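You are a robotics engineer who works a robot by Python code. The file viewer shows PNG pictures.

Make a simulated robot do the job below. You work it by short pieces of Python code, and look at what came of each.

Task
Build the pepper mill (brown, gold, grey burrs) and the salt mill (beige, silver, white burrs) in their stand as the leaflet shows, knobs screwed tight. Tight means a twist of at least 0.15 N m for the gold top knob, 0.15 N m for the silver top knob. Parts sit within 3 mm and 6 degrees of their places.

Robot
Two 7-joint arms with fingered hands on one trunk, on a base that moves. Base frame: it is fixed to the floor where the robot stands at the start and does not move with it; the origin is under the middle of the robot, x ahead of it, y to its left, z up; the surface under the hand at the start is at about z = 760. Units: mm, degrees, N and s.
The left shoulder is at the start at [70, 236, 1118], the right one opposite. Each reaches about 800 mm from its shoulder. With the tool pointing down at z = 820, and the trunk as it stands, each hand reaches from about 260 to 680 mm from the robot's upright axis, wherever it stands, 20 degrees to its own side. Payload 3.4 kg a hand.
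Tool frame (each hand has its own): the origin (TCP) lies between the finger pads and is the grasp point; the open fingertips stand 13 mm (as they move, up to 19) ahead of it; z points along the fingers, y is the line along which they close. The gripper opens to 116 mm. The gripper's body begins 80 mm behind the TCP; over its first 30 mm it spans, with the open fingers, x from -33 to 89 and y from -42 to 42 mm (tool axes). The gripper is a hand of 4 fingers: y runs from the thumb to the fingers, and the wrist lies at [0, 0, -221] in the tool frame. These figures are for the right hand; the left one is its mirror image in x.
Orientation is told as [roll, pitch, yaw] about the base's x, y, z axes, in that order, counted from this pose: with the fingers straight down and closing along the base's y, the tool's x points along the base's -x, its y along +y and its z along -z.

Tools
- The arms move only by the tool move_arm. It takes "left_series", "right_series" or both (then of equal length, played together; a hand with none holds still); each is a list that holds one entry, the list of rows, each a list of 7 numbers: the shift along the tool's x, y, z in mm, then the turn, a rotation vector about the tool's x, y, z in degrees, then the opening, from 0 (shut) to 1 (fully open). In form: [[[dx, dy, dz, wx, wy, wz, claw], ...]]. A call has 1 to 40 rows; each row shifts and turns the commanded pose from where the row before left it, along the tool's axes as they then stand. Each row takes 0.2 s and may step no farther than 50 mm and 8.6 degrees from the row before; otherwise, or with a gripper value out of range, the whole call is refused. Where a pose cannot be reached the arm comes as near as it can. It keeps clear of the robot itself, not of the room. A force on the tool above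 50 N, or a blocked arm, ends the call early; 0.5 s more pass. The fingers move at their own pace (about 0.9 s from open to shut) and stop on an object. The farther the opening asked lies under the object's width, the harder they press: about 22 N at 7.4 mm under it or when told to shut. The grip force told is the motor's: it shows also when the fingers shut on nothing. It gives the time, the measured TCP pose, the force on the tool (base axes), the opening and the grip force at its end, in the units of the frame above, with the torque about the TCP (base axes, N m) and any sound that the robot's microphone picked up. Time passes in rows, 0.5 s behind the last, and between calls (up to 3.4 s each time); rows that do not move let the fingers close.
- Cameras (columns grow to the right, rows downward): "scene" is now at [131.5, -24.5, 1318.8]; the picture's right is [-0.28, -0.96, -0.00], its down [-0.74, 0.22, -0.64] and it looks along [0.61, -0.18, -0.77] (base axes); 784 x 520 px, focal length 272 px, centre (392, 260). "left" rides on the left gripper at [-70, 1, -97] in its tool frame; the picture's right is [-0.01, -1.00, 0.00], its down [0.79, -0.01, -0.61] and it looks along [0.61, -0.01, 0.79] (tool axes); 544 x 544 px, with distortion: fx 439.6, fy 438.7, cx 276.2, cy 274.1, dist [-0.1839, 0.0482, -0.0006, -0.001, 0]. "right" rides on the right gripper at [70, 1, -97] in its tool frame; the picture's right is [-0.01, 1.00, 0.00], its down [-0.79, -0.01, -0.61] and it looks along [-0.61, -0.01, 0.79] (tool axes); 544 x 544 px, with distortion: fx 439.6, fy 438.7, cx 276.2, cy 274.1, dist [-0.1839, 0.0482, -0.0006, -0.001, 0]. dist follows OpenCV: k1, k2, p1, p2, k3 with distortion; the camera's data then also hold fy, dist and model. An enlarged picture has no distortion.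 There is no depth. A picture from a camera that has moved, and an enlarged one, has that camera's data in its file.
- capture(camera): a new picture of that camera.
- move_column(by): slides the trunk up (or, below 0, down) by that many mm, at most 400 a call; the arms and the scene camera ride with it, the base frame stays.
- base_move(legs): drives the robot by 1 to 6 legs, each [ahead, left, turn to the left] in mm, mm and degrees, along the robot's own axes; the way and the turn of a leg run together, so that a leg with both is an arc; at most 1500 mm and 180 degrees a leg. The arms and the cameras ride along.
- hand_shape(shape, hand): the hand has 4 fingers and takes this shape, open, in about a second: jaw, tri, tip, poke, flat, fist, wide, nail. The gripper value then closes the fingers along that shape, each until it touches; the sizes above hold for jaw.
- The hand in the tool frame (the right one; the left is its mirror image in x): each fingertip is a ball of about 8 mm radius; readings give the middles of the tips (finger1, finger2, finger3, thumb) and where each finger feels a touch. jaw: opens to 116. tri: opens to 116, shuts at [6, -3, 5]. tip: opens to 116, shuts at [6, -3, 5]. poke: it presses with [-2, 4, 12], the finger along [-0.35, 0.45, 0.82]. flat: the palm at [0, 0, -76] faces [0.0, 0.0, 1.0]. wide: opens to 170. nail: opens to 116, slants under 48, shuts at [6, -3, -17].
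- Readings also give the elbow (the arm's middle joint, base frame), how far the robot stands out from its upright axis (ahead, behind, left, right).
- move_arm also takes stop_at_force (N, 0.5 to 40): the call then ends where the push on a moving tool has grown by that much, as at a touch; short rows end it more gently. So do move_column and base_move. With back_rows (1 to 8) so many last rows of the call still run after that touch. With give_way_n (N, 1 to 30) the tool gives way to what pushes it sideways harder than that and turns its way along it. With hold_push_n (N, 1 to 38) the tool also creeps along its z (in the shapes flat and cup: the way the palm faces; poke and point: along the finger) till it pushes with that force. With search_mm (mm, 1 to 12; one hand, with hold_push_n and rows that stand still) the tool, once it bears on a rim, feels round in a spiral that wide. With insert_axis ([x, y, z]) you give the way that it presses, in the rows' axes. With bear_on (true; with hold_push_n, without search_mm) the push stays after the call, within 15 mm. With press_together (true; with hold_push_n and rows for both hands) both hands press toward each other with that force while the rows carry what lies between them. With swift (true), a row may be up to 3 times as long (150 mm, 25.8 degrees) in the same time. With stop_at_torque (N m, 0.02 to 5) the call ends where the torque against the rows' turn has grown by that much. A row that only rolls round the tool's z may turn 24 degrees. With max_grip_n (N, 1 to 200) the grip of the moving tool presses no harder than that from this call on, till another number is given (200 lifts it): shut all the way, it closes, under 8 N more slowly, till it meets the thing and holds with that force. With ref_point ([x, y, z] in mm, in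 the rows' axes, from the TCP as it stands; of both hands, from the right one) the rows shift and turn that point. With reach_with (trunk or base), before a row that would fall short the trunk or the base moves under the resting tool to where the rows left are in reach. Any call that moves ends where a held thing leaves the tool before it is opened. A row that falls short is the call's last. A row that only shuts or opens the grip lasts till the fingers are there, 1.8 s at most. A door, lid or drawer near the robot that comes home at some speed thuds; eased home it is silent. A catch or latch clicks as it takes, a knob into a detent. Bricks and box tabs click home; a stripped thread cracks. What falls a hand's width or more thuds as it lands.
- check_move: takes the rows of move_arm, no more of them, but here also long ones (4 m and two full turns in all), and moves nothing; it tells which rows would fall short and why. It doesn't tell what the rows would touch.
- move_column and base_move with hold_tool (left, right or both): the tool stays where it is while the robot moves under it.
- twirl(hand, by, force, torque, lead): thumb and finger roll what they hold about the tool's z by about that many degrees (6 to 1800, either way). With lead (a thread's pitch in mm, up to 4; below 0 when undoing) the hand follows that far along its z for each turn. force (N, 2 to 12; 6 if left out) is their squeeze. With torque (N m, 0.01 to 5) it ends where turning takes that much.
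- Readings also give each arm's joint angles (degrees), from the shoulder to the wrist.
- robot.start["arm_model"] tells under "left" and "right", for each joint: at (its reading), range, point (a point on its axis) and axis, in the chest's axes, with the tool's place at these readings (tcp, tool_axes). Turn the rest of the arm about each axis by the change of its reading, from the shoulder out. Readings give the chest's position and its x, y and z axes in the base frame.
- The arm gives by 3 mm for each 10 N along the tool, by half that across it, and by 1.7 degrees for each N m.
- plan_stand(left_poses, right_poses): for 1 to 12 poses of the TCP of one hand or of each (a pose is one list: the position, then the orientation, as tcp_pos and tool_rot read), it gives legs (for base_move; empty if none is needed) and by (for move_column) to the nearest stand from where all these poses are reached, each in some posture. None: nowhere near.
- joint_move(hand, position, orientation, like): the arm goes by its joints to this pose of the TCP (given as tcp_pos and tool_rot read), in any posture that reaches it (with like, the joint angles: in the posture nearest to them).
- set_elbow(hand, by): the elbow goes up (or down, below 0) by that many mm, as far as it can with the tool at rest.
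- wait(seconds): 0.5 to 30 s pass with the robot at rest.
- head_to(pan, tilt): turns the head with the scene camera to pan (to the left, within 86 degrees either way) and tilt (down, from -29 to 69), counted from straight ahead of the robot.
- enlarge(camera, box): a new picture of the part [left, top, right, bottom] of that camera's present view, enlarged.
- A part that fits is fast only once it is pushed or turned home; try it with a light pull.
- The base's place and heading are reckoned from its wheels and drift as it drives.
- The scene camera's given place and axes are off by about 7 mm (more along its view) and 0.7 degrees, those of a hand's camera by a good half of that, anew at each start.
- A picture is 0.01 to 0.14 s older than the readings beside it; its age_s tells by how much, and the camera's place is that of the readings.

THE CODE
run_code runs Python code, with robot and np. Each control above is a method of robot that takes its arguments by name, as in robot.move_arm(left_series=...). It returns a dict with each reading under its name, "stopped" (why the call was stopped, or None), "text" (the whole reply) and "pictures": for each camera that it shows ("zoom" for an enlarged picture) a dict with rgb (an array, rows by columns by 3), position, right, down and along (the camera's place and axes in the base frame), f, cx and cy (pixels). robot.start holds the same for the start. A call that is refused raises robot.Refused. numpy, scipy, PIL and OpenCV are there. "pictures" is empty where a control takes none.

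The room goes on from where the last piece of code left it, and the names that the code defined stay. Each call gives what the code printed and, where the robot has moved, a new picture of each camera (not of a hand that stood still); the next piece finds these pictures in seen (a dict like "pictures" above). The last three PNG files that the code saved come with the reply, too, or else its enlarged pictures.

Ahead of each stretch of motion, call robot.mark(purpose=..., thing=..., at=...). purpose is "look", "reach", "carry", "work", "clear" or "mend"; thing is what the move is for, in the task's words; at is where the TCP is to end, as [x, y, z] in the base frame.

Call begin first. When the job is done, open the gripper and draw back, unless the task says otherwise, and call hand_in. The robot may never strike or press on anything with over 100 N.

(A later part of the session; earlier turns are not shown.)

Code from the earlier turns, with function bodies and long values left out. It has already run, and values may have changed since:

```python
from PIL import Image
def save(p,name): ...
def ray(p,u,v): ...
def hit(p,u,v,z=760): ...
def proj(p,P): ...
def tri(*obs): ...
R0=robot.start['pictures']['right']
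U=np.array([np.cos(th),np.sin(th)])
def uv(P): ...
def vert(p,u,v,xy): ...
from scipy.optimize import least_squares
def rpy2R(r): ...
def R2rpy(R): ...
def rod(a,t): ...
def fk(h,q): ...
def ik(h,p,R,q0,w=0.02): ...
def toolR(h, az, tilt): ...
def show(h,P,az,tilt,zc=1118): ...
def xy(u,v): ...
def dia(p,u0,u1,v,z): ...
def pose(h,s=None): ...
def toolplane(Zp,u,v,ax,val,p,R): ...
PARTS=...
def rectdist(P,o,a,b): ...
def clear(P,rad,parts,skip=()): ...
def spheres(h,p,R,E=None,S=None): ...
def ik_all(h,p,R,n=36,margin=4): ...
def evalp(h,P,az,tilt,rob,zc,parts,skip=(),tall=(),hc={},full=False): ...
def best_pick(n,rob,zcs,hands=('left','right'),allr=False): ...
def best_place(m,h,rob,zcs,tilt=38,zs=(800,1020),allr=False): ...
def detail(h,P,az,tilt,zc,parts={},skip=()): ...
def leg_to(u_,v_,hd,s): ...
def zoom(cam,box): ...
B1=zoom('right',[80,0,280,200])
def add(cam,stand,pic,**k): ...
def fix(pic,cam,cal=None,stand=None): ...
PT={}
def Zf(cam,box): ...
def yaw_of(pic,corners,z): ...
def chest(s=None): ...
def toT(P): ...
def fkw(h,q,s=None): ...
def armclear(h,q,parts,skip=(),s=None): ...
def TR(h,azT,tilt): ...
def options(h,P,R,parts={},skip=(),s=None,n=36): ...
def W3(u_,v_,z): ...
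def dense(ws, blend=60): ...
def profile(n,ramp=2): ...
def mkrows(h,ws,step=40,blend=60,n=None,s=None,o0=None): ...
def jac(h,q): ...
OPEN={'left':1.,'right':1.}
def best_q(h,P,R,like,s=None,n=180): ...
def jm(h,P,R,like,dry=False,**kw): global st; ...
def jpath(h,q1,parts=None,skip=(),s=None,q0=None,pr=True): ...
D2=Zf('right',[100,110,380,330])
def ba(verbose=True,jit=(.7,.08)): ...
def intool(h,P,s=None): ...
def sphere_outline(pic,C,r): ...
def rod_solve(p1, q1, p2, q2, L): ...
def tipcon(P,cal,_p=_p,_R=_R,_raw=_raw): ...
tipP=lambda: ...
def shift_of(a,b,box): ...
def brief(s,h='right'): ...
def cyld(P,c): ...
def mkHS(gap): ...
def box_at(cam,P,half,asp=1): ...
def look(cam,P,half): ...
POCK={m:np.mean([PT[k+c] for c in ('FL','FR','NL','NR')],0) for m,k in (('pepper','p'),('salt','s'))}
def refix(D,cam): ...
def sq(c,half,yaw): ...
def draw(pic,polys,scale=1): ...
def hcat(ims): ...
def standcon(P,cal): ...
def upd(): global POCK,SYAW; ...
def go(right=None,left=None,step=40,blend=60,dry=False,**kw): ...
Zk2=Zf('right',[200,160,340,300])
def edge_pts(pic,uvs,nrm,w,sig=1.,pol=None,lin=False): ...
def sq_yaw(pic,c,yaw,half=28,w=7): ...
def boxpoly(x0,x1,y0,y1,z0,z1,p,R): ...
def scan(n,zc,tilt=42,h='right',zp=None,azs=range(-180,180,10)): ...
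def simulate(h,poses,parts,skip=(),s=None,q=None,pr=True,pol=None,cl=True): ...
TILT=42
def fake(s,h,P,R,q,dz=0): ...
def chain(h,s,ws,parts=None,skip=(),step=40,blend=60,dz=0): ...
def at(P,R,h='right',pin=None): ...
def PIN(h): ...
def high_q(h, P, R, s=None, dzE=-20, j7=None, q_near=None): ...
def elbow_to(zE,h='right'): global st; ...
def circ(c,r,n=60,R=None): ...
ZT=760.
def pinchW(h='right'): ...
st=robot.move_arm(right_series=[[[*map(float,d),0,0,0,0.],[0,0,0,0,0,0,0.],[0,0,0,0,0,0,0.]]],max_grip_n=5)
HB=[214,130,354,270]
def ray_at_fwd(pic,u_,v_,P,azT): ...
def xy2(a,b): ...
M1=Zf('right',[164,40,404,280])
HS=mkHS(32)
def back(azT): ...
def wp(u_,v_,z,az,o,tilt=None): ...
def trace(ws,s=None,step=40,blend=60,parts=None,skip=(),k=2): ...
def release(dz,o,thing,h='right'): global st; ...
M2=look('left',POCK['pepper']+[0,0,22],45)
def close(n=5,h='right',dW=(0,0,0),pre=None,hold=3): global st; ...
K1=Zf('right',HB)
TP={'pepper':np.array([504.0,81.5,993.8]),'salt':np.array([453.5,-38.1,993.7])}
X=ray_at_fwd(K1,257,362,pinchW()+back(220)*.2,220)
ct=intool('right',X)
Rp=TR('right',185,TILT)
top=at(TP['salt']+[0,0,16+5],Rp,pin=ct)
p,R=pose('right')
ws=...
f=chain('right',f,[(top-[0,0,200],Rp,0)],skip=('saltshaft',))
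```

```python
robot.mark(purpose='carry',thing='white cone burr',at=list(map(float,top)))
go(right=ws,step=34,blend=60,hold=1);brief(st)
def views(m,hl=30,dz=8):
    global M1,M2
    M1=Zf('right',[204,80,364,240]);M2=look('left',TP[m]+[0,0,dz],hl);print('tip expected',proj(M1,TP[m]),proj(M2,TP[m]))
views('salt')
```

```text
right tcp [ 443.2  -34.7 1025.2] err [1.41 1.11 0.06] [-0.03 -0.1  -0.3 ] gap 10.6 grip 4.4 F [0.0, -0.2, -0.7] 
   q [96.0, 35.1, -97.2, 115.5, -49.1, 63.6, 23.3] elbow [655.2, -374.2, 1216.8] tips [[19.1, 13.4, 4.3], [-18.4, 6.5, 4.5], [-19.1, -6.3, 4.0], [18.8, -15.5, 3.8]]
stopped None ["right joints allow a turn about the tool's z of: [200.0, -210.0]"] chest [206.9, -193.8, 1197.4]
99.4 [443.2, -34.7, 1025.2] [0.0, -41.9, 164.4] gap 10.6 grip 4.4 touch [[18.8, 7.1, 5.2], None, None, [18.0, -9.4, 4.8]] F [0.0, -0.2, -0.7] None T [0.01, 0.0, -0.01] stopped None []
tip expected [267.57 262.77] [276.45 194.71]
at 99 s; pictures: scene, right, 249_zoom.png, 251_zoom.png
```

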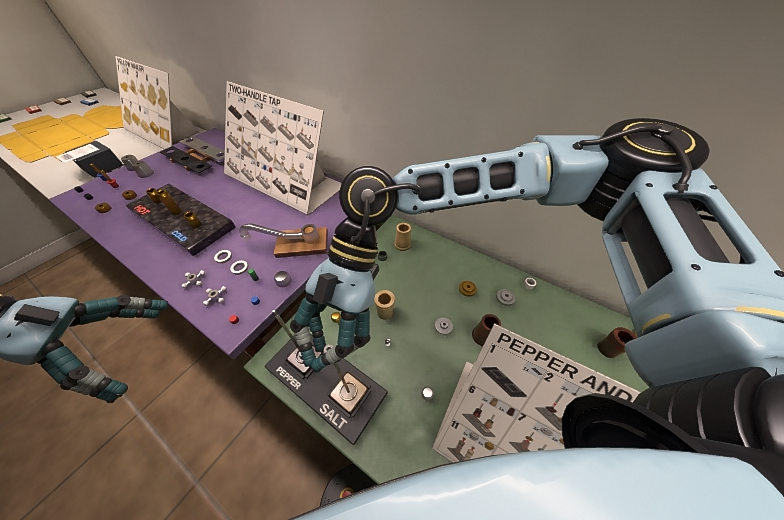

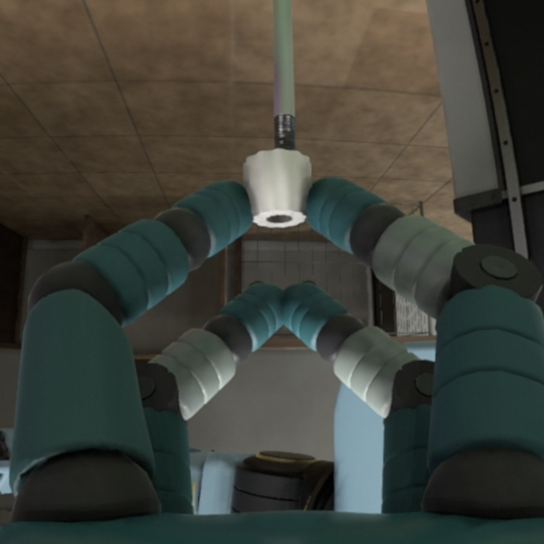

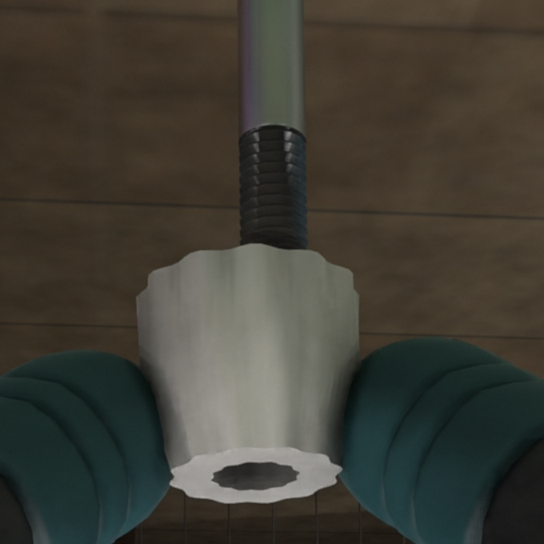

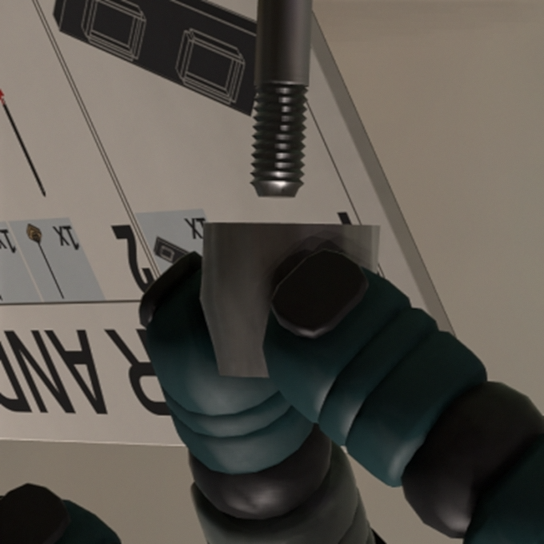

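```python
def offset(sR,sL,bR,bL):
    s_,_=xy2((M1,*sR),(M2,*sL));b_,_=xy2((M1,*bR),(M2,*bL));print('shaft',s_,'part',b_,'move',s_-b_);return s_-b_
d=offset((274.3,268),(276.5,196),(248,296),(292,224))
p,R=pose('right');go(right=[(p+[d[0],d[1],-0.5],R,0)],step=2.5,hold=1)
views('salt')
```

```text
shaft [453.63 -38.72 993.81] part [455.07 -36.76 996.82] move [-1.44 -1.96 -3.02]
right tcp [ 443.4  -37.8 1026.3] err [ 1.64 -1.14  1.6 ] [0. 0. 0.] gap 10.7 grip 5.4 F [-0.4, -0.5, -1.1] 
   q [96.1, 35.6, -97.2, 116.2, -49.2, 63.4, 23.5] elbow [655.5, -372.3, 1219.3] tips [[19.1, 13.4, 4.3], [-18.4, 6.5, 4.5], [-19.1, -6.3, 4.0], [18.7, -16.1, 4.0]]
stopped None ["right joints allow a turn about the tool's z of: [200.0, -210.0]"] chest [206.9, -193.8, 1197.4]
tip expected [232.67 269.65] [276.08 194.56]
at 100 s; pictures: scene, 254_zoom.png, 256_zoom.png
```

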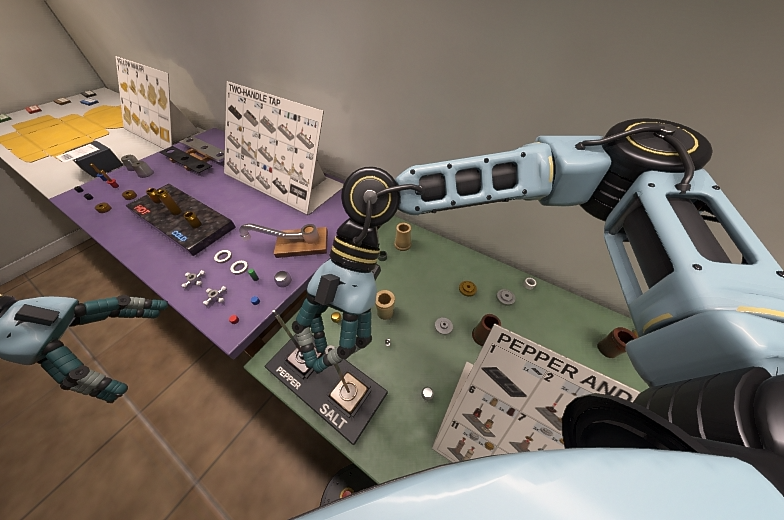

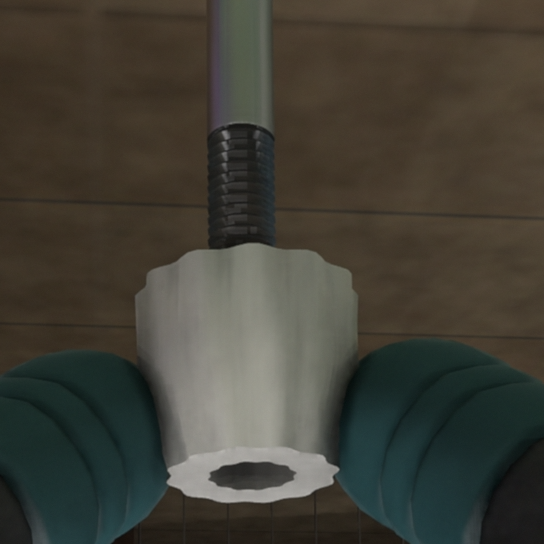

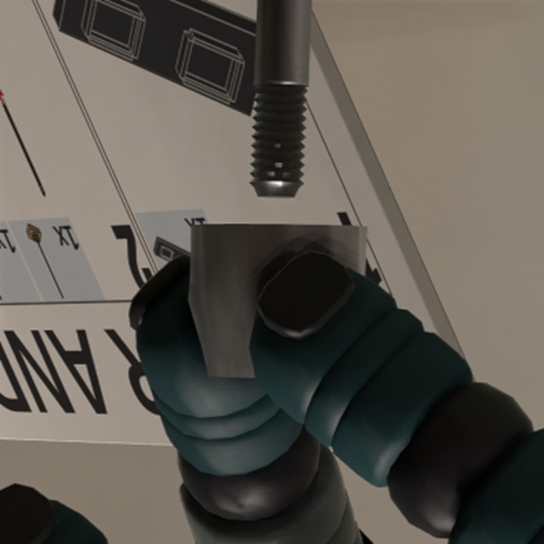

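```python
d=offset((242.5,268),(276.5,196),(246.5,296),(279,225))
def thread(d,depth=9,f=2.,gain=.8):
    p,R=pose('right');l=np.array([d[0],d[1],0])*gain
    go(right=[(p+l+[0,0,-.6],R,0),(p+l+[0,0,d[2]-depth],R,0)],step=3.5,blend=.5,stop_at_force=f);brief(st)
thread(d);views('salt',dz=0)
```

```text
shaft [453.74 -39.05 993.8 ] part [454.24 -39.52 996.87] move [-0.51  0.47 -3.06]
right tcp [ 442.3  -35.9 1013.4] err [-0.7   1.52 -0.84] [0. 0. 0.] gap 9.9 grip 5.1 F [-0.3, -0.3, 0.3] 
   q [95.0, 35.3, -98.1, 116.2, -50.5, 62.4, 23.0] elbow [655.4, -373.4, 1214.0] tips [[19.1, 13.4, 4.3], [-18.4, 6.5, 4.5], [-19.1, -6.3, 4.0], [19.1, -15.8, 3.9]]
stopped None ["right joints allow a turn about the tool's z of: [200.0, -210.0]"] chest [206.9, -193.8, 1197.4]
102.5 [442.3, -35.9, 1013.4] [0.0, -41.9, 164.4] gap 9.9 grip 5.1 touch [[20.8, 7.1, 5.1], None, None, [20.3, -10.4, 5.2]] F [-0.3, -0.3, 0.3] None T [-0.01, -0.01, 0.04] stopped None []
tip expected [238.87 379.7 ] [275.84 266.37]
at 103 s; pictures: scene, right, 259_zoom.png, 261_zoom.png
```

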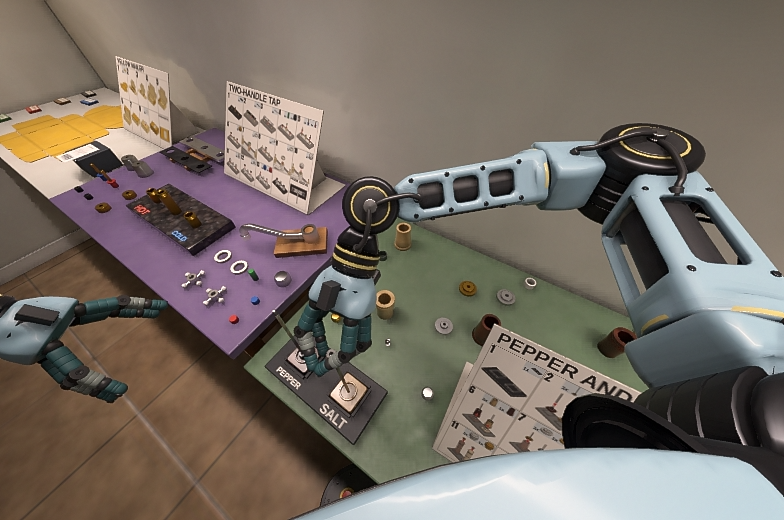

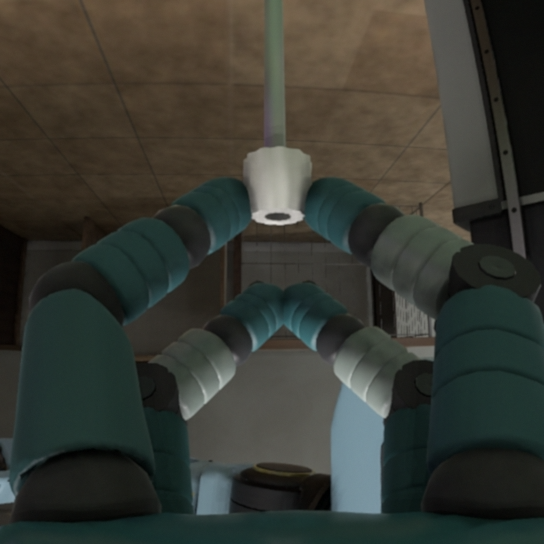

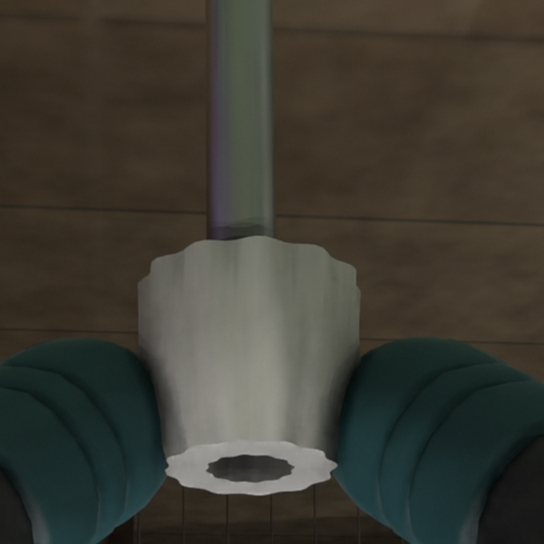

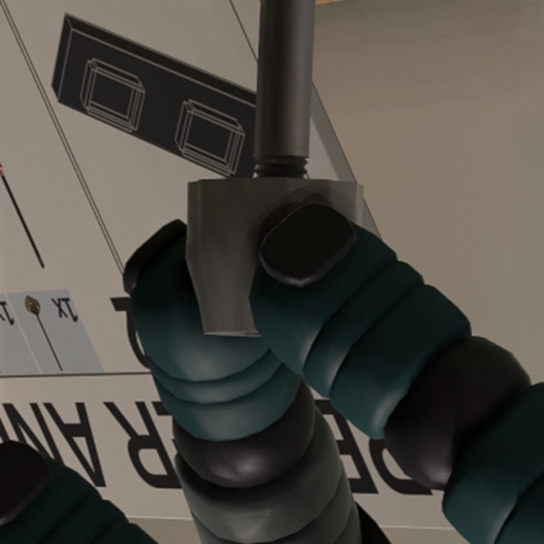

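```python
def lower_to(zp,thing,m,step=22,dxy=(0,0),dry=True):
    p,R=pose('right');q=p+[dxy[0],dxy[1],zp-pinchW()[2]]
    log=simulate('right',mkrows('right',[(q,R,0)],step)[1],PARTS,('pepshaft' if m=='pepper' else 'saltshaft',))
    if min(l[1][2] for l in log)<30: print('TOO CLOSE, not moved');return False
    robot.mark(purpose='carry',thing=thing,at=list(map(float,q)))
    go(right=[(q+[0,0,8],R,0),(q,R,0)],step=step,blend=0.1);brief(st);return True
if lower_to(811.5,'white cone burr','salt',dxy=(0.4,-0.6)): release(0,.27,'white cone burr')
M1=Zf('right',[164,40,404,280])
def scan2(n,tilt=42,zp=None,azs=range(-180,180,15),s=None,gap=None,dzE=(-110,0)):
    global HS
    s=s or st;c=PARTS[n];HS=mkHS(gap or 2*c[2]+14);HS[12]=[-40,0,-107,15];C,Rc=chest(s)
    for az in azs:
        R=TR('right',az,tilt);P=at(W3(c[0],c[1],ZT+(zp or 10)),R);ch=clear(toT(spheres('right',P,R)[0]),spheres('right',P,R)[1],PARTS,(n,))
        if ch[0]<4: continue
        Q,E,mg=ik_all('right',Rc.T@(P-C),Rc.T@R,n=48);k=(Q[:,5]>0)&(Q[:,2]<-20);best=None
        for q,e,m_ in zip(Q[k],E[k],mg[k]):
            lf=armclear('right',q,{},s=s)[2];sc=min(lf,m_*4)
            if best is None or sc>best[0]: best=(sc,q,e[2]+C[2],lf,m_)
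        if best and best[0]>20: print(n,az,'hand',round(ch[0]),ch[1],best[1].round(),'Ez',round(best[2]),'leaf',round(best[3]),'mg',round(best[4]))
scan2('greyring');scan2('whitering')
```

```text
right 11 rows; min clear 48 leaflet row 10 leaflet 48 maxerr 0.2 end q [  75.   29. -111.  101.  -63.   50.    8.] elbow [ 374. -467. 1125.] min mg 29
right tcp [441.5 -37.3 827.4] err [-1.2  -0.8  -0.39] [-0.  -0.   0.1] gap 8.8 grip 5.2 F [-0.6, -0.5, -0.3] 
   q [75.0, 28.7, -110.6, 101.7, -63.9, 50.2, 8.4] elbow [644.8, -346.5, 1124.1] tips [[19.1, 13.4, 4.3], [-18.4, 6.5, 4.5], [-19.1, -6.3, 4.0], [18.0, -14.9, 4.8]]
stopped None ["right joints allow a turn about the tool's z of: [200.0, -180.0]"] chest [206.0, -195.3, 1198.4]
105.4 [441.5, -37.3, 827.4] [0.0, -41.9, 164.5] gap 8.8 grip 5.2 touch [[18.6, 7.1, 5.7], None, None, [18.9, -9.7, 5.7]] F [-0.6, -0.5, -0.3] None T [0.02, 0.0, 0.0] stopped None []
106.5 [441.8, -37.2, 827.5] [0.0, -41.9, 164.4] gap 31.5 grip 0.0 touch None F [0.2, -0.1, -0.1] [-0.03, 0.18, 0.02] T [-0.02, 0.0, 0.0] stopped None []
greyring 15 hand 9 beigeLow [  80.    1. -134.   49. -119.   54. -159.] Ez 1133 leaf 68 mg 13
greyring 30 hand 7 beigeLow [  85.    8. -137.   61. -127.   44. -160.] Ez 1153 leaf 86 mg 10
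greyring 45 hand 8 beigeLow [  59.   25.  -87.   67. -155.   48.  163.] Ez 1066 leaf 30 mg 9
whitering -60 hand 8 wall [  78.   54. -120.   73. -117.   81. -127.] Ez 1146 leaf 92 mg 27
whitering -45 hand 8 wall [  80.   59. -123.   84. -128.   76. -131.] Ez 1154 leaf 96 mg 24
whitering -30 hand 9 wall [  70.   68. -111.   92. -143.   73. -140.] Ez 1145 leaf 89 mg 21
whitering -15 hand 13 wall [  87.   70. -134.   99. -149.   62. -142.] Ez 1172 leaf 105 mg 13
whitering 60 hand 8 wall [-18.  89. -28.  88. -13.   9.   4.] Ez 1171 leaf 101 mg 48
whitering 75 hand 5 wall [  53.   86. -100.   78.   -8.   25.  -11.] Ez 1167 leaf 98 mg 47
at 107 s; pictures: scene, right, 265_zoom.png
```

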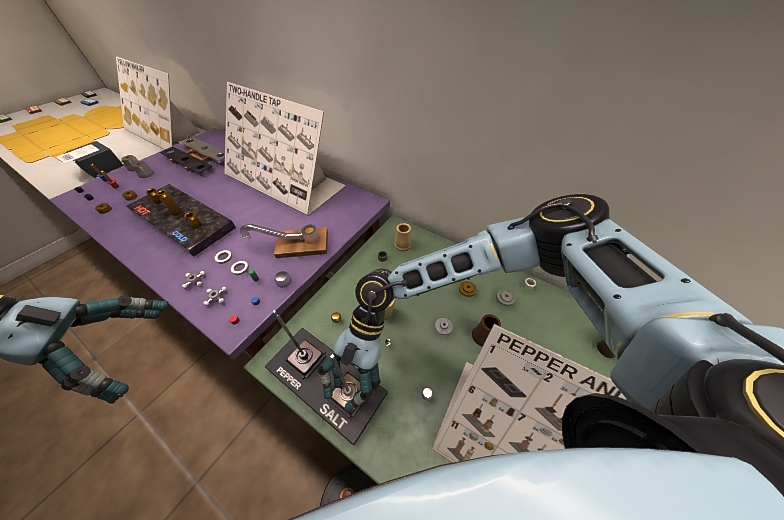

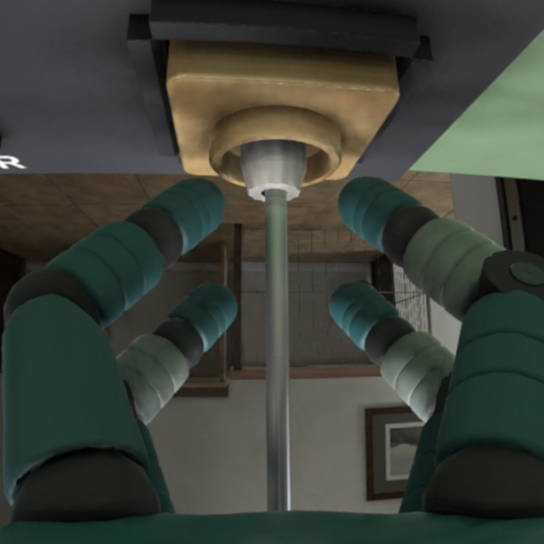

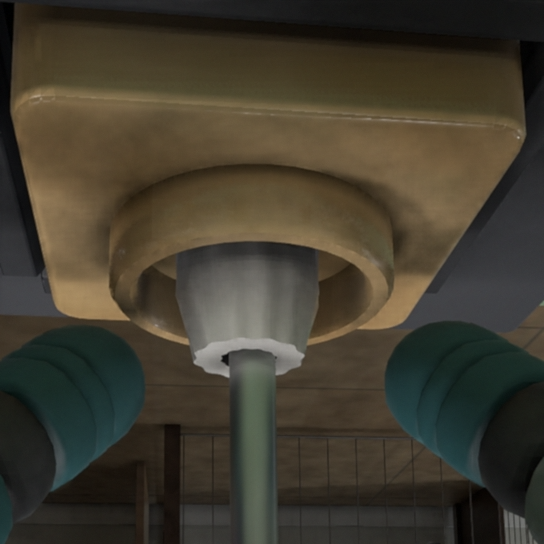

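```python
def mkHS(gap):
    y=gap/2+7;k=37+gap*.28
    return np.array([[0,15,-103,31],[0,-15,-103,31],[20,28,-88,14],[20,-28,-88,14],[-20,28,-88,14],[-20,-28,-88,14],[0,0,-135,34],[0,0,-175,34],[0,0,-221,45],[75,14,-100,17],[75,-14,-100,17],[48,0,-105,12],[-40,0,-107,15]]+[[sx*19,sy*yy,zz,rr] for sx in(1,-1) for sy in (1,-1) for yy,zz,rr in ((y,4.5,9),((y+k)/2,-16,10),(k,-36,12),((k+28)/2,-58,12))],float)
D=fix(D2['raw'],'right');print('table back edge',uv(hit(fix(B1,'right'),0,235,760)),uv(hit(fix(B1,'right'),330,535,760)))
Wz=look('scene',W3(625,-200,760),45);print(proj(Wz,[W3(625,-100,760),W3(625,-300,760),W3(640,-200,760)]))
Wl=look('left',W3(640,-100,770),60)
def scan2(n,tilt=42,zp=None,azs=range(-180,180,15),s=None,gap=None,minc=4):
    global HS
    s=s or st;c=PARTS[n];HS=mkHS(gap or 2*c[2]+10);C,Rc=chest(s)
    for az in azs:
        R=TR('right',az,tilt);P=at(W3(c[0],c[1],ZT+(zp or 10)),R);ch=clear(toT(spheres('right',P,R)[0]),spheres('right',P,R)[1],PARTS,(n,))
        if ch[0]<minc: continue
        Q,E,mg=ik_all('right',Rc.T@(P-C),Rc.T@R,n=48);txt=''
        for br in (1,-1):
            k=(Q[:,5]*br>0)&(Q[:,2]<-20);best=None
            for q,e,m_ in zip(Q[k],E[k],mg[k]):
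                lf=armclear('right',q,{},s=s)[2];sc=min(lf,m_*4)
                if best is None or sc>best[0]: best=(sc,q,e[2]+C[2],lf,m_)
            if best and best[0]>25: txt+=f' | {best[1].round().astype(int)} Ez{round(best[2])} leaf{round(best[3])} mg{round(best[4])}'
        if txt: print(n,az,'hand',round(ch[0]),ch[1],txt)
PARTS['beigeLow']=PARTS['beigeLow'][:2]+(26,73);PARTS['brownLow']=PARTS['brownLow'][:2]+(26,73)
scan2('greyring',azs=range(-30,60,10));scan2('whitering',azs=range(-60,90,15))
```

```text
table back edge [ 625.32 -592.46  760.  ] [ 626.99 -341.09  760.  ]
[[239.75 194.37]
 [559.42 329.45]
 [404.99 243.44]]
greyring 10 hand 12 beigeLow  | [  78   -2 -133   43 -116   57 -159] Ez1124 leaf60 mg13 | [  78   -2 -133   43   64  -57   21] Ez1124 leaf60 mg14
greyring 20 hand 10 beigeLow  | [  82    3 -135   54 -121   51 -159] Ez1141 leaf74 mg12 | [  80    6 -128   54   53  -54   19] Ez1131 leaf67 mg19
greyring 30 hand 10 beigeLow  | [  85    8 -137   61 -127   44 -160] Ez1153 leaf86 mg10 | [  79   13 -124   61   44  -50   13] Ez1130 leaf71 mg23
greyring 40 hand 9 beigeLow  | [  87   11 -140   65 -133   37 -162] Ez1162 leaf95 mg7 | [  80   17 -126   65   40  -42    9] Ez1138 leaf79 mg21
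greyring 50 hand 5 beigeLow  | [  64   26  -96   68 -151   43  163] Ez1084 leaf45 mg9 | [  82   20 -127   68   38  -34    4] Ez1144 leaf85 mg20
whitering -45 hand 8 wall  | [  80   59 -123   84 -128   76 -131] Ez1154 leaf96 mg24 | [  80   59 -123   84   52  -76   49] Ez1154 leaf96 mg24
whitering -30 hand 9 wall  | [  70   68 -111   92 -143   73 -140] Ez1145 leaf89 mg21 | [  70   68 -111   92   37  -73   40] Ez1145 leaf89 mg36
whitering -15 hand 13 wall  | [  87   70 -134   99 -149   62 -142] Ez1172 leaf105 mg13 | [  71   74 -114   99   28  -64   33] Ez1154 leaf93 mg33
whitering 0 hand 19 silvmid  | [  74   79 -119  102   19  -53   26] Ez1164 leaf99 mg28
whitering 15 hand 13 wall  | [ 20  85 -64 103  12 -41  12] Ez1155 leaf87 mg41
whitering 30 hand 10 wall  | [-18  87 -27 101   9 -25   3] Ez1164 leaf88 mg43
at 107 s; pictures: 268_zoom.png, 270_zoom.png
```

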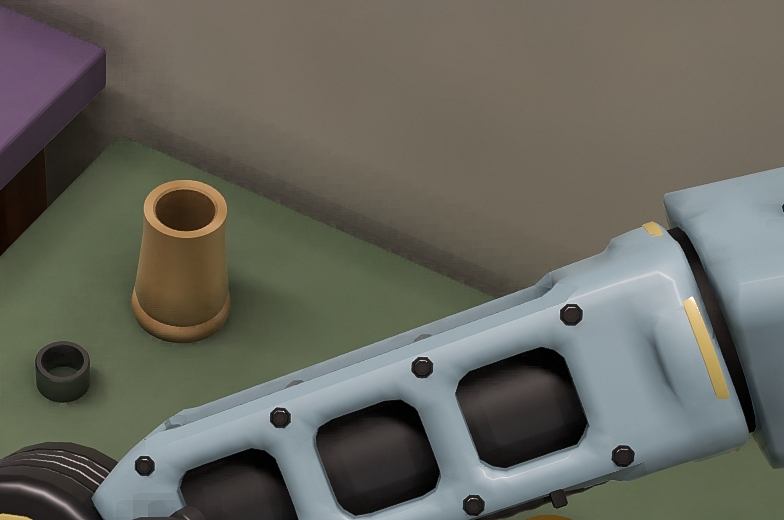

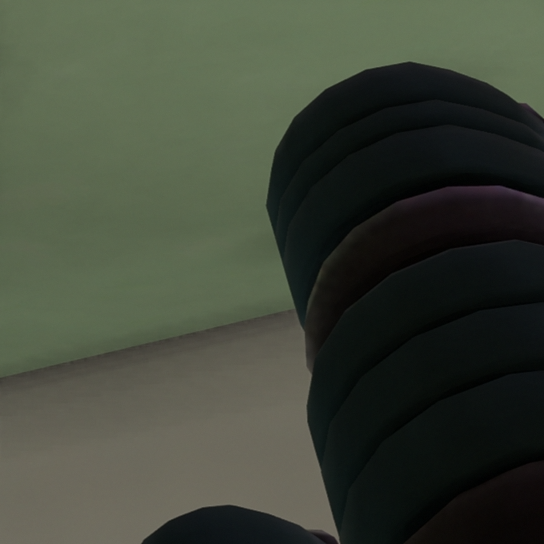

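```python
HS=mkHS(36);p,R=pose('right')
w1=[(p+back(185)*55+[0,0,25],R,.3),wp(200,-230,925,170,.33)]
f=chain('right',st,w1,skip=('saltshaft',),blend=40)
Rg=TR('right',22,TILT);g=np.r_[PT['greyring'][:2],770.6];P1=at(g+[0,0,95],Rg)
q1=best_q('right',P1,Rg,np.array([88,14,-122,66,55,-58,20.]))
jpath('right',q1,q0=np.array(f['right_joint angles']))
f=fake(st,'right',P1,Rg,q1);f=chain('right',f,[(at(g,Rg),Rg,.3)],skip=('greyring',));f=chain('right',f,[(at(g+[0,0,110],Rg),Rg,.3)],skip=('greyring',))
Rp=TR('right',170,TILT);P2=at(TP['pepper']+np.r_[U*20,55],Rp);q2=best_q('right',P2,Rp,np.array([109,16,-112,92,-29,56,18.]))
jpath('right',q2,q0=np.array(f['right_joint angles']));
```

```text
right 7 rows; min clear 44 beigeUp row 1 leaflet 49 maxerr 0.3 end q [  87.   46. -103.  106.  -54.   60.   13.] elbow [ 405. -541. 1183.] min mg 37
q1 [  93.   15. -124.   72.   56.  -61.   15.] min clear 45 pepshaft 4 path [([188, -228, 941], 42), ([175, -123, 975], 59), ([228, -31, 985], 67), ([320, 13, 960], 63), ([409, -9, 916], 52), ([459, -86, 884], 42)]
right 4 rows; min clear 11 beigeLow row 2 leaflet 67 maxerr 0.3 end q [  79.    7. -127.   55.   51.  -53.   18.] elbow [ 317. -389. 1131.] min mg 20
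right 5 rows; min clear 11 beigeLow row 0 leaflet 75 maxerr 0.2 end q [  95.   16. -124.   73.   57.  -62.   14.] elbow [ 348. -410. 1205.] min mg 20
q1 [ 111.   17. -111.   87.  -28.   59.   17.] min clear 53 pepshaft 19 path [([459, -87, 897], 42), ([398, 22, 969], 55), ([292, 71, 1043], 67), ([181, 49, 1086], 69), ([108, -24, 1088], 60), ([103, -113, 1066], 42)]
at 107 s; pictures: none, as the robot has not moved
```

```python
w1=[(p+back(185)*55+[0,0,25],R,.3),wp(255,-255,935,150,.33)]
f=chain('right',st,w1,skip=('saltshaft',),blend=40)
P1=at(g+[0,0,75],Rg);q1=best_q('right',P1,Rg,np.array([88,14,-122,66,55,-58,20.]))
o=jpath('right',q1,q0=np.array(f['right_joint angles']))
print([(round(x[0][0]),x[0][1]) for x in o])
```

```text
right 9 rows; min clear 43 beigeUp row 1 leaflet 49 maxerr 0.3 end q [  90.   62. -105.  114.  -57.   52.   24.] elbow [ 406. -617. 1192.] min mg 30
q1 [  90.   14. -124.   69.   54.  -60.   16.] min clear 36 beigeLow 20 path [([245, -250, 951], 42), ([243, -145, 979], 59), ([294, -58, 979], 66), ([370, -16, 946], 62), ([435, -29, 899], 52), ([459, -86, 864], 42)]
[(102, 'beigeUp'), (107, 'beigeUp'), (113, 'saltshaft'), (114, 'leaflet'), (113, 'pepshaft'), (114, 'leaflet'), (113, 'leaflet'), (112, 'beigeUp'), (109, 'beigeUp'), (106, 'beigeUp'), (103, 'beigeUp'), (101, 'beigeUp'), (98, 'beigeUp'), (96, 'beigeUp'), (93, 'beigeUp'), (89, 'beigeUp'), (78, 'beigeLow'), (65, 'beigeLow'), (51, 'beigeLow'), (41, 'beigeLow'), (36, 'beigeLow')]
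at 107 s; pictures: none, as the robot has not moved
```

```python
robot.mark(purpose='clear',thing='white cone burr',at=list(map(float,w1[-1][0])))
go(right=w1,blend=40)
robot.mark(purpose='reach',thing='grey ring burr',at=list(map(float,P1)))
jm('right',P1,Rg,q1)
K1=look('right',PT['greyring']-[0,0,8],70);print(proj(K1,PT['greyring']))
M2=look('left',POCK['salt']+[0,0,22],40)
```

```text
right tcp [598.  -96.2 951.5] err [ 0.08 -0.31  0.19] [0.06 0.24 0.03] gap 38.0 grip 0.1 F [-0.6, 0.2, -0.7] 
   q [90.2, 62.7, -105.3, 115.2, -57.5, 52.1, 24.4] elbow [623.6, -502.6, 1190.7] tips [[19.2, 26.1, 4.6], [-20.0, 27.2, 5.4], [-18.9, -26.5, 3.9], [19.2, -26.8, 5.6]]
stopped None ["right joints allow a turn about the tool's z of: [170.0, -200.0]"] chest [208.2, -195.3, 1198.6]
q1 [  90.   14. -124.   70.   54.  -60.   16.] min clear 36 beigeLow 20 path [([244, -251, 953], 42), ([243, -146, 980], 60), ([293, -59, 981], 66), ([369, -16, 947], 62), ([434, -29, 899], 52), ([459, -86, 864], 42)]
right tcp [855.  -18.2 862. ] err [-0.24 -0.19  0.09] [ 0.07  0.1  -0.03] q [88.2, 15.5, -121.0, 70.8, 51.1, -61.8, 15.2] elbow [642.1, -284.5, 1174.9] stopped None chest [208.1, -193.8, 1199.9] gap 38.6
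[274.43  54.85]
at 112 s; pictures: scene, right, 274_zoom.png, 276_zoom.png
```

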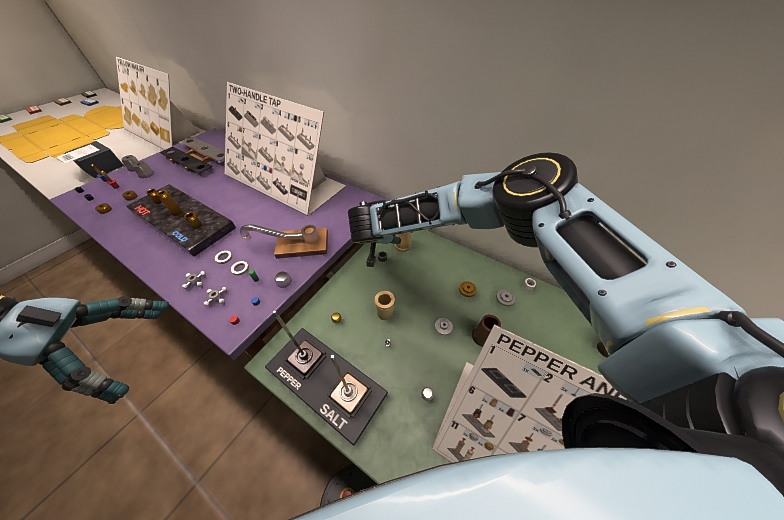

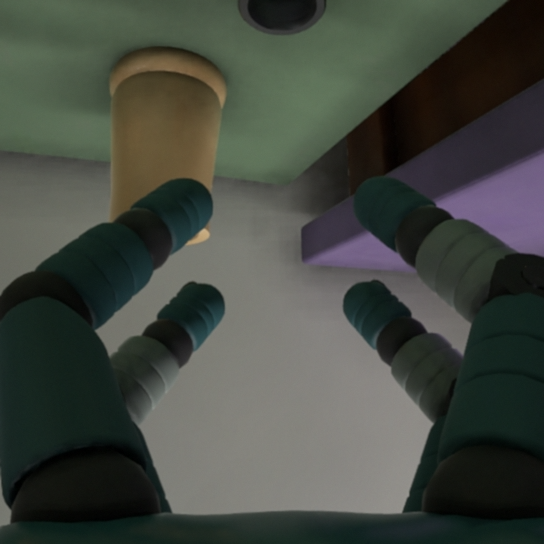

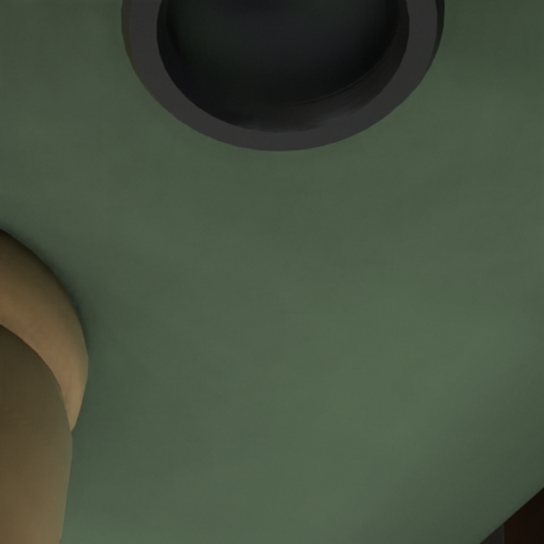

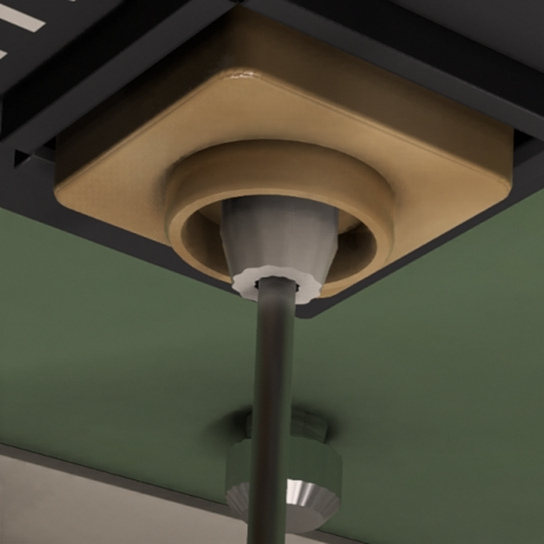

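```python
def fitcirc(views,c,circles,free_z=False,free_r=True,ws=(14,6,3),show=None,arc=None):
    # circles: [(dz,r)], views: [pic]; edges are sought along the normals
    c=np.array(c,float);rs=np.array([k[1] for k in circles],float);n=120;t=np.linspace(0,2*np.pi,n,endpoint=False)
    def model(x):
        cc=np.r_[x[:2],x[2] if free_z else c[2]];rr=x[3:] if free_r else rs
        return [proj(p_,circ(cc+[0,0,k[0]],r_,n)) for p_ in views for k,r_ in zip(circles,rr)]
    x=np.r_[c,rs]
    for w in ws:
        E=[];N=[];G=[];i=0
        for q in model(x):
            p_=views[i//len(circles)];k=circles[i%len(circles)];i+=1
            tg=np.roll(q,-1,0)-np.roll(q,1,0);nr=np.c_[tg[:,1],-tg[:,0]]/np.linalg.norm(tg,axis=1)[:,None];e,g_=edge_pts(p_,q,nr,w);m=g_>1.2
            if len(k)>2:
                v_=p_['position'][:2]-x[:2];ca=(np.cos(t)*v_[0]+np.sin(t)*v_[1])/np.linalg.norm(v_);m&=(ca>k[2][0])&(ca<k[2][1])
            E.append(e);N.append(nr);G.append(m)
        f=lambda x_:np.r_[np.concatenate([((q-e)*nr).sum(1)*m for q,e,nr,m in zip(model(x_),E,N,G)]),(x_-x)*1e-3]
        s=least_squares(f,x,loss='cauchy',f_scale=max(w/8,.5));x=s.x
    cc=np.r_[x[:2],x[2] if free_z else c[2]];rr=x[3:] if free_r else rs;r_=np.abs(s.fun[:-len(x)][np.concatenate(G)])
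    print('centre',cc,'radii',rr,'inliers',int((r_<1).sum()),'of',len(r_))
    if show: Image.fromarray(hcat([draw(p_,[circ(cc+[0,0,k[0]],r0) for k,r0 in zip(circles,rr)]) for p_ in views])).save(show)
    return cc,rr
a=hit(K1,281,151,PT['greyring'][2]);b=hit(K1,125,5,PT['greyring'][2]);c_=hit(K1,437,5,PT['greyring'][2]);print(a,b,c_,PT['greyring'])
c,rr=fitcirc([K1],PT['greyring']+np.r_[back(22)[:2]*2,0],[(0,13.3),(0,10.6)],ws=(20,8,3),show='o.png')
fitcirc([fix(Zk2['raw'],'right')|{'rgb':Zk2['rgb']}],PT['greyring'],[(0,13.3),(0,10.6)],ws=(6,3),show='o2.png');
```

```text
[854.9  -17.78 777.66] [838.5  -31.59 777.66] [838.21  -5.1  777.66] [843.57 -18.76 777.66]
centre [841.59 -18.09 777.66] radii [13.35 10.95] inliers 121 of 140
centre [843.5  -18.15 777.66] radii [13.59 11.04] inliers 239 of 240
at 112 s; pictures: o.png, o2.png
```

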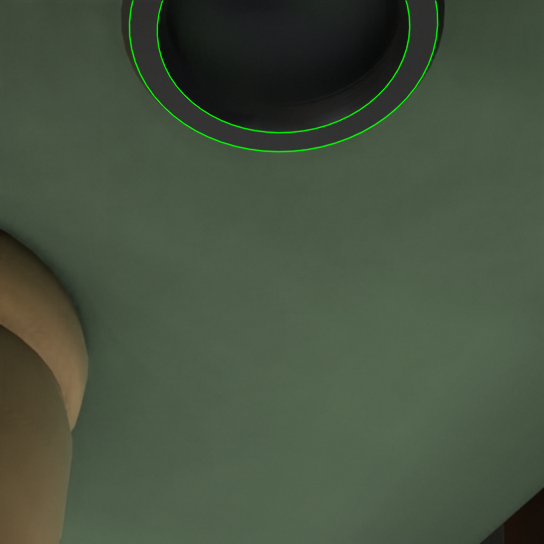

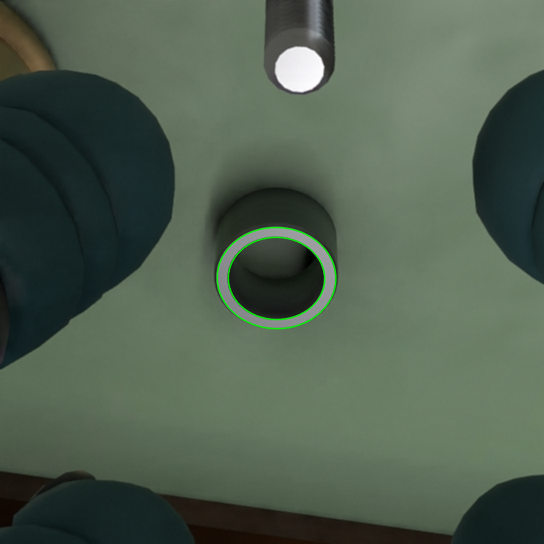

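```python
c=np.array([843.4,-17.9,776.]);g=np.r_[c[:2],771.6]
robot.mark(purpose='reach',thing='grey ring burr',at=list(map(float,at(g,Rg))))
go(right=[(at(g,Rg),Rg,.32)],step=20)
HB2=[194,110,374,290];K1=Zf('right',HB2);print(pinchW()-g)
c2,_=fitcirc([K1],c,[(0,13.6),(0,11.0)],free_z=True,free_r=False,ws=(14,6,3),show='o.png');print(c2-pinchW())
```

```text
right tcp [855.3 -16.4 788.4] err [0.23 0.75 0.49] [-0.   0.1 -0.1] gap 37.2 grip 0.0 F [0.3, 0.1, 0.6] 
   q [77.4, 9.7, -121.7, 57.1, 46.4, -55.7, 16.4] elbow [623.8, -261.4, 1123.2] tips [[18.6, 25.8, 5.2], [-19.4, 26.2, 4.7], [-18.9, -26.5, 3.9], [19.2, -26.3, 3.6]]
stopped None ["right joints allow a turn about the tool's z of: [210.0, -190.0]"] chest [208.1, -193.6, 1199.9]
[0.2  0.77 0.51]
centre [843.93 -18.05 775.08] radii [13.6 11. ] inliers 204 of 240
[ 0.33 -0.92  2.97]
at 113 s; pictures: scene, right, o.png
```

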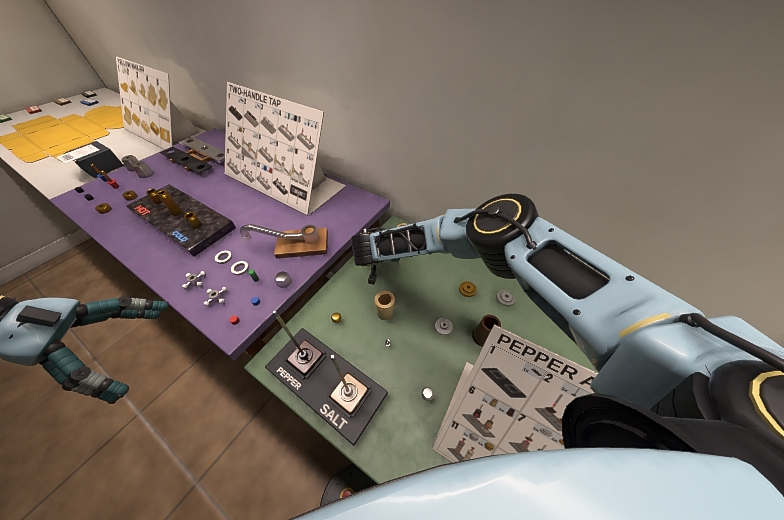

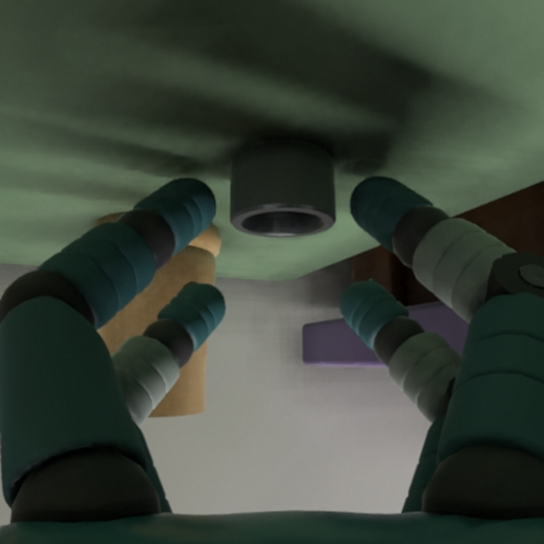

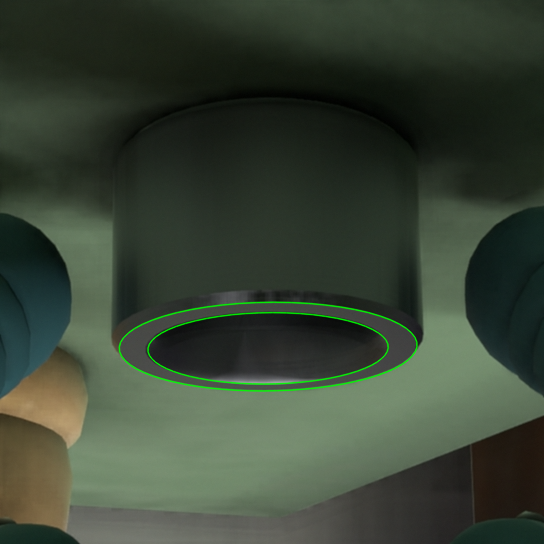

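```python
close(5,dW=(0.2,-0.3,-0.9),pre=.27,hold=7)
K1=Zf('right',HB2)
if st['stopped'] is None and st['right_grasp_force']>2:
    p,R=pose('right');robot.mark(purpose='carry',thing='grey ring burr',at=list(map(float,p+[0,0,100])))
    go(right=[(p+[0,0,100],R,0)],step=28);brief(st);K2=Zf('right',HB2)
    print(shift_of(K1['rgb'],K2['rgb'],(150,280,400,400)))
    c2,_=fitcirc([K2],pinchW()+[0.3,-.5,4],[(0,13.6),(0,11.0)],free_z=True,free_r=False,ws=(14,6,3),show='o.png');ct=intool('right',c2);print(ct,c2-pinchW())
    Rp=TR('right',170,TILT);P2=at(TP['pepper']+[0,0,16+30],Rp,pin=ct);q2=best_q('right',P2,Rp,np.array([109,16,-112,92,-29,56,18.]))
    o=jpath('right',q2,skip=('greyring',));print([(round(x[0][0]),x[0][1]) for x in o])
```

```text
116.1 [856.0, -17.2, 785.8] [0.0, -41.9, 1.6] gap 17.3 grip 5.4 touch [[18.8, 12.6, 4.2], None, None, [18.8, -15.0, 3.9]] F [0.5, 0.1, -0.2] [-0.03, 0.01, 0.21] T [0.02, -0.01, -0.02] stopped None []
[[19.5, 18.6, 4.4], [-18.1, 6.7, 4.7], [-19.9, -5.0, 5.1], [19.8, -21.3, 3.2]]
right tcp [855.6 -17.3 885.7] err [-0.4 -0.1 -0.1] [0. 0. 0.] gap 15.7 grip 5.3 F [0.0, 0.2, -1.2] 
   q [92.1, 17.0, -120.4, 74.2, 53.5, -63.8, 13.8] elbow [643.9, -290.4, 1189.3] tips [[19.5, 18.6, 4.4], [-18.1, 6.7, 4.7], [-19.9, -5.0, 5.1], [19.8, -21.3, 3.2]]
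stopped None ["right joints allow a turn about the tool's z of: [220.0, -190.0]"] chest [207.6, -193.3, 1194.8]
118.0 [855.6, -17.3, 885.7] [0.0, -41.9, 1.6] gap 15.7 grip 5.3 touch [[19.5, 11.7, 4.1], None, None, [19.4, -15.5, 4.4]] F [0.0, 0.2, -1.2] None T [0.02, 0.02, -0.01] stopped None []
(0, -1, 0.93)
centre [839.15 -18.66 873.99] radii [13.6 11. ] inliers 60 of 129
[20.08 -0.9  -2.29] [-4.75 -0.63  4.58]
q1 [ 111.   15. -111.   90.  -29.   55.   19.] min clear 39 pepshaft 20 path [([457, -87, 889], 42), ([393, 23, 963], 56), ([283, 73, 1037], 67), ([166, 51, 1079], 70), ([88, -23, 1078], 60), ([78, -113, 1053], 42)]
[(52, 'beigeLow'), (72, 'beigeLow'), (102, 'beigeLow'), (119, 'leaflet'), (122, 'leaflet'), (124, 'leaflet'), (126, 'leaflet'), (129, 'leaflet'), (131, 'leaflet'), (134, 'leaflet'), (128, 'pepshaft'), (118, 'pepshaft'), (109, 'pepshaft'), (102, 'pepshaft'), (96, 'pepshaft'), (90, 'pepshaft'), (79, 'pepshaft'), (67, 'pepshaft'), (53, 'pepshaft'), (42, 'pepshaft'), (39, 'pepshaft')]
at 118 s; pictures: scene, right, o.png
```

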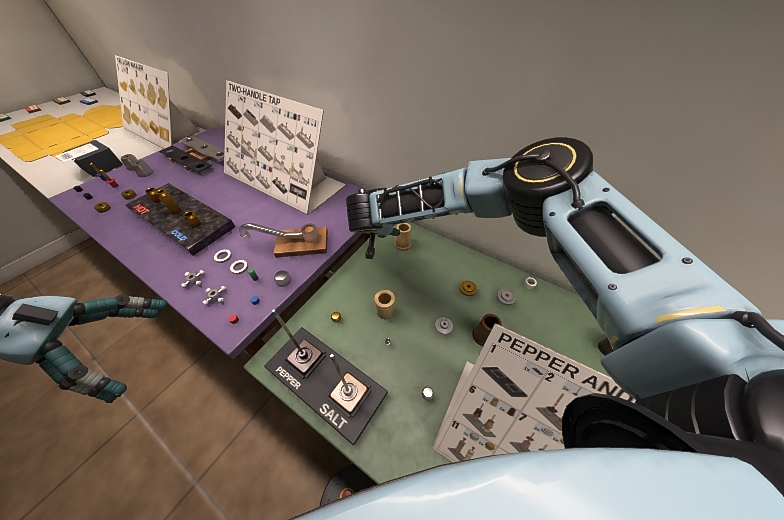

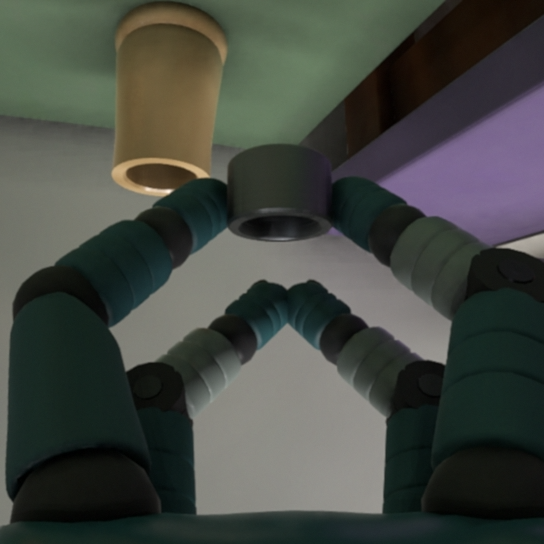

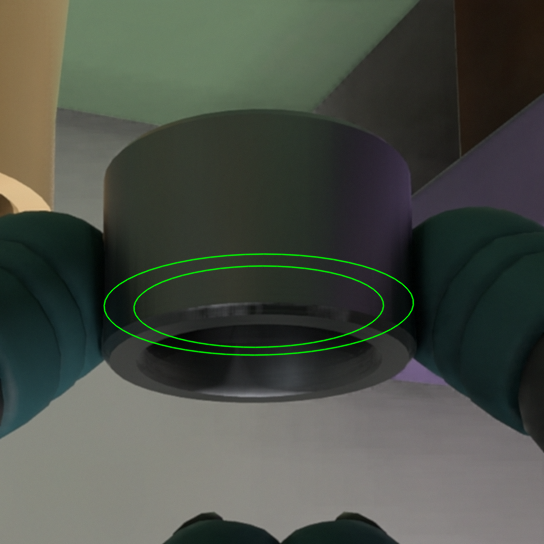

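```python
def camM(pic): M=np.array([pic['right'],pic['down'],pic['along']]).T;u_,_,vt=np.linalg.svd(M);return u_@vt
_p,_R=pose('right',robot.start);TC=(_R.T@(R0['position']-_p),_R.T@camM(R0));print(TC)
def ppose(pic):
    raw=pic['raw'];R=camM(raw)@TC[1].T;return np.array(raw['position'])-R@TC[0],R
def ppinch(pic): p,R=ppose(pic);return p+R@PIN('right')
def ptool(pic,X): p,R=ppose(pic);return R.T@(np.array(X)-p)
print(ppose(K2)[0],pose('right')[0])
c0=ray_at_fwd(K2,259,357,ppinch(K2),22)
c2,_=fitcirc([K2],c0,[(0,13.6),(0,11.0)],free_z=True,free_r=False,ws=(6,3),show='o.png');ct=ptool(K2,c2);print(ct,c2-ppinch(K2),c0-ppinch(K2))
```

```text
(array([ 71.6 ,   0.84, -96.6 ]), array([[-0.01, -0.8 , -0.61],
       [ 1.  , -0.  , -0.01],
       [ 0.  , -0.61,  0.8 ]]))
[855.74 -16.78 889.45] [855.6 -17.3 885.7]
centre [842.76 -18.49 877.79] radii [13.6 11. ] inliers 171 of 239
[17.48 -1.36 -0.07] [-1.32 -1.03  4.66] [ 0.03 -1.    3.71]
at 118 s; pictures: o.png
```

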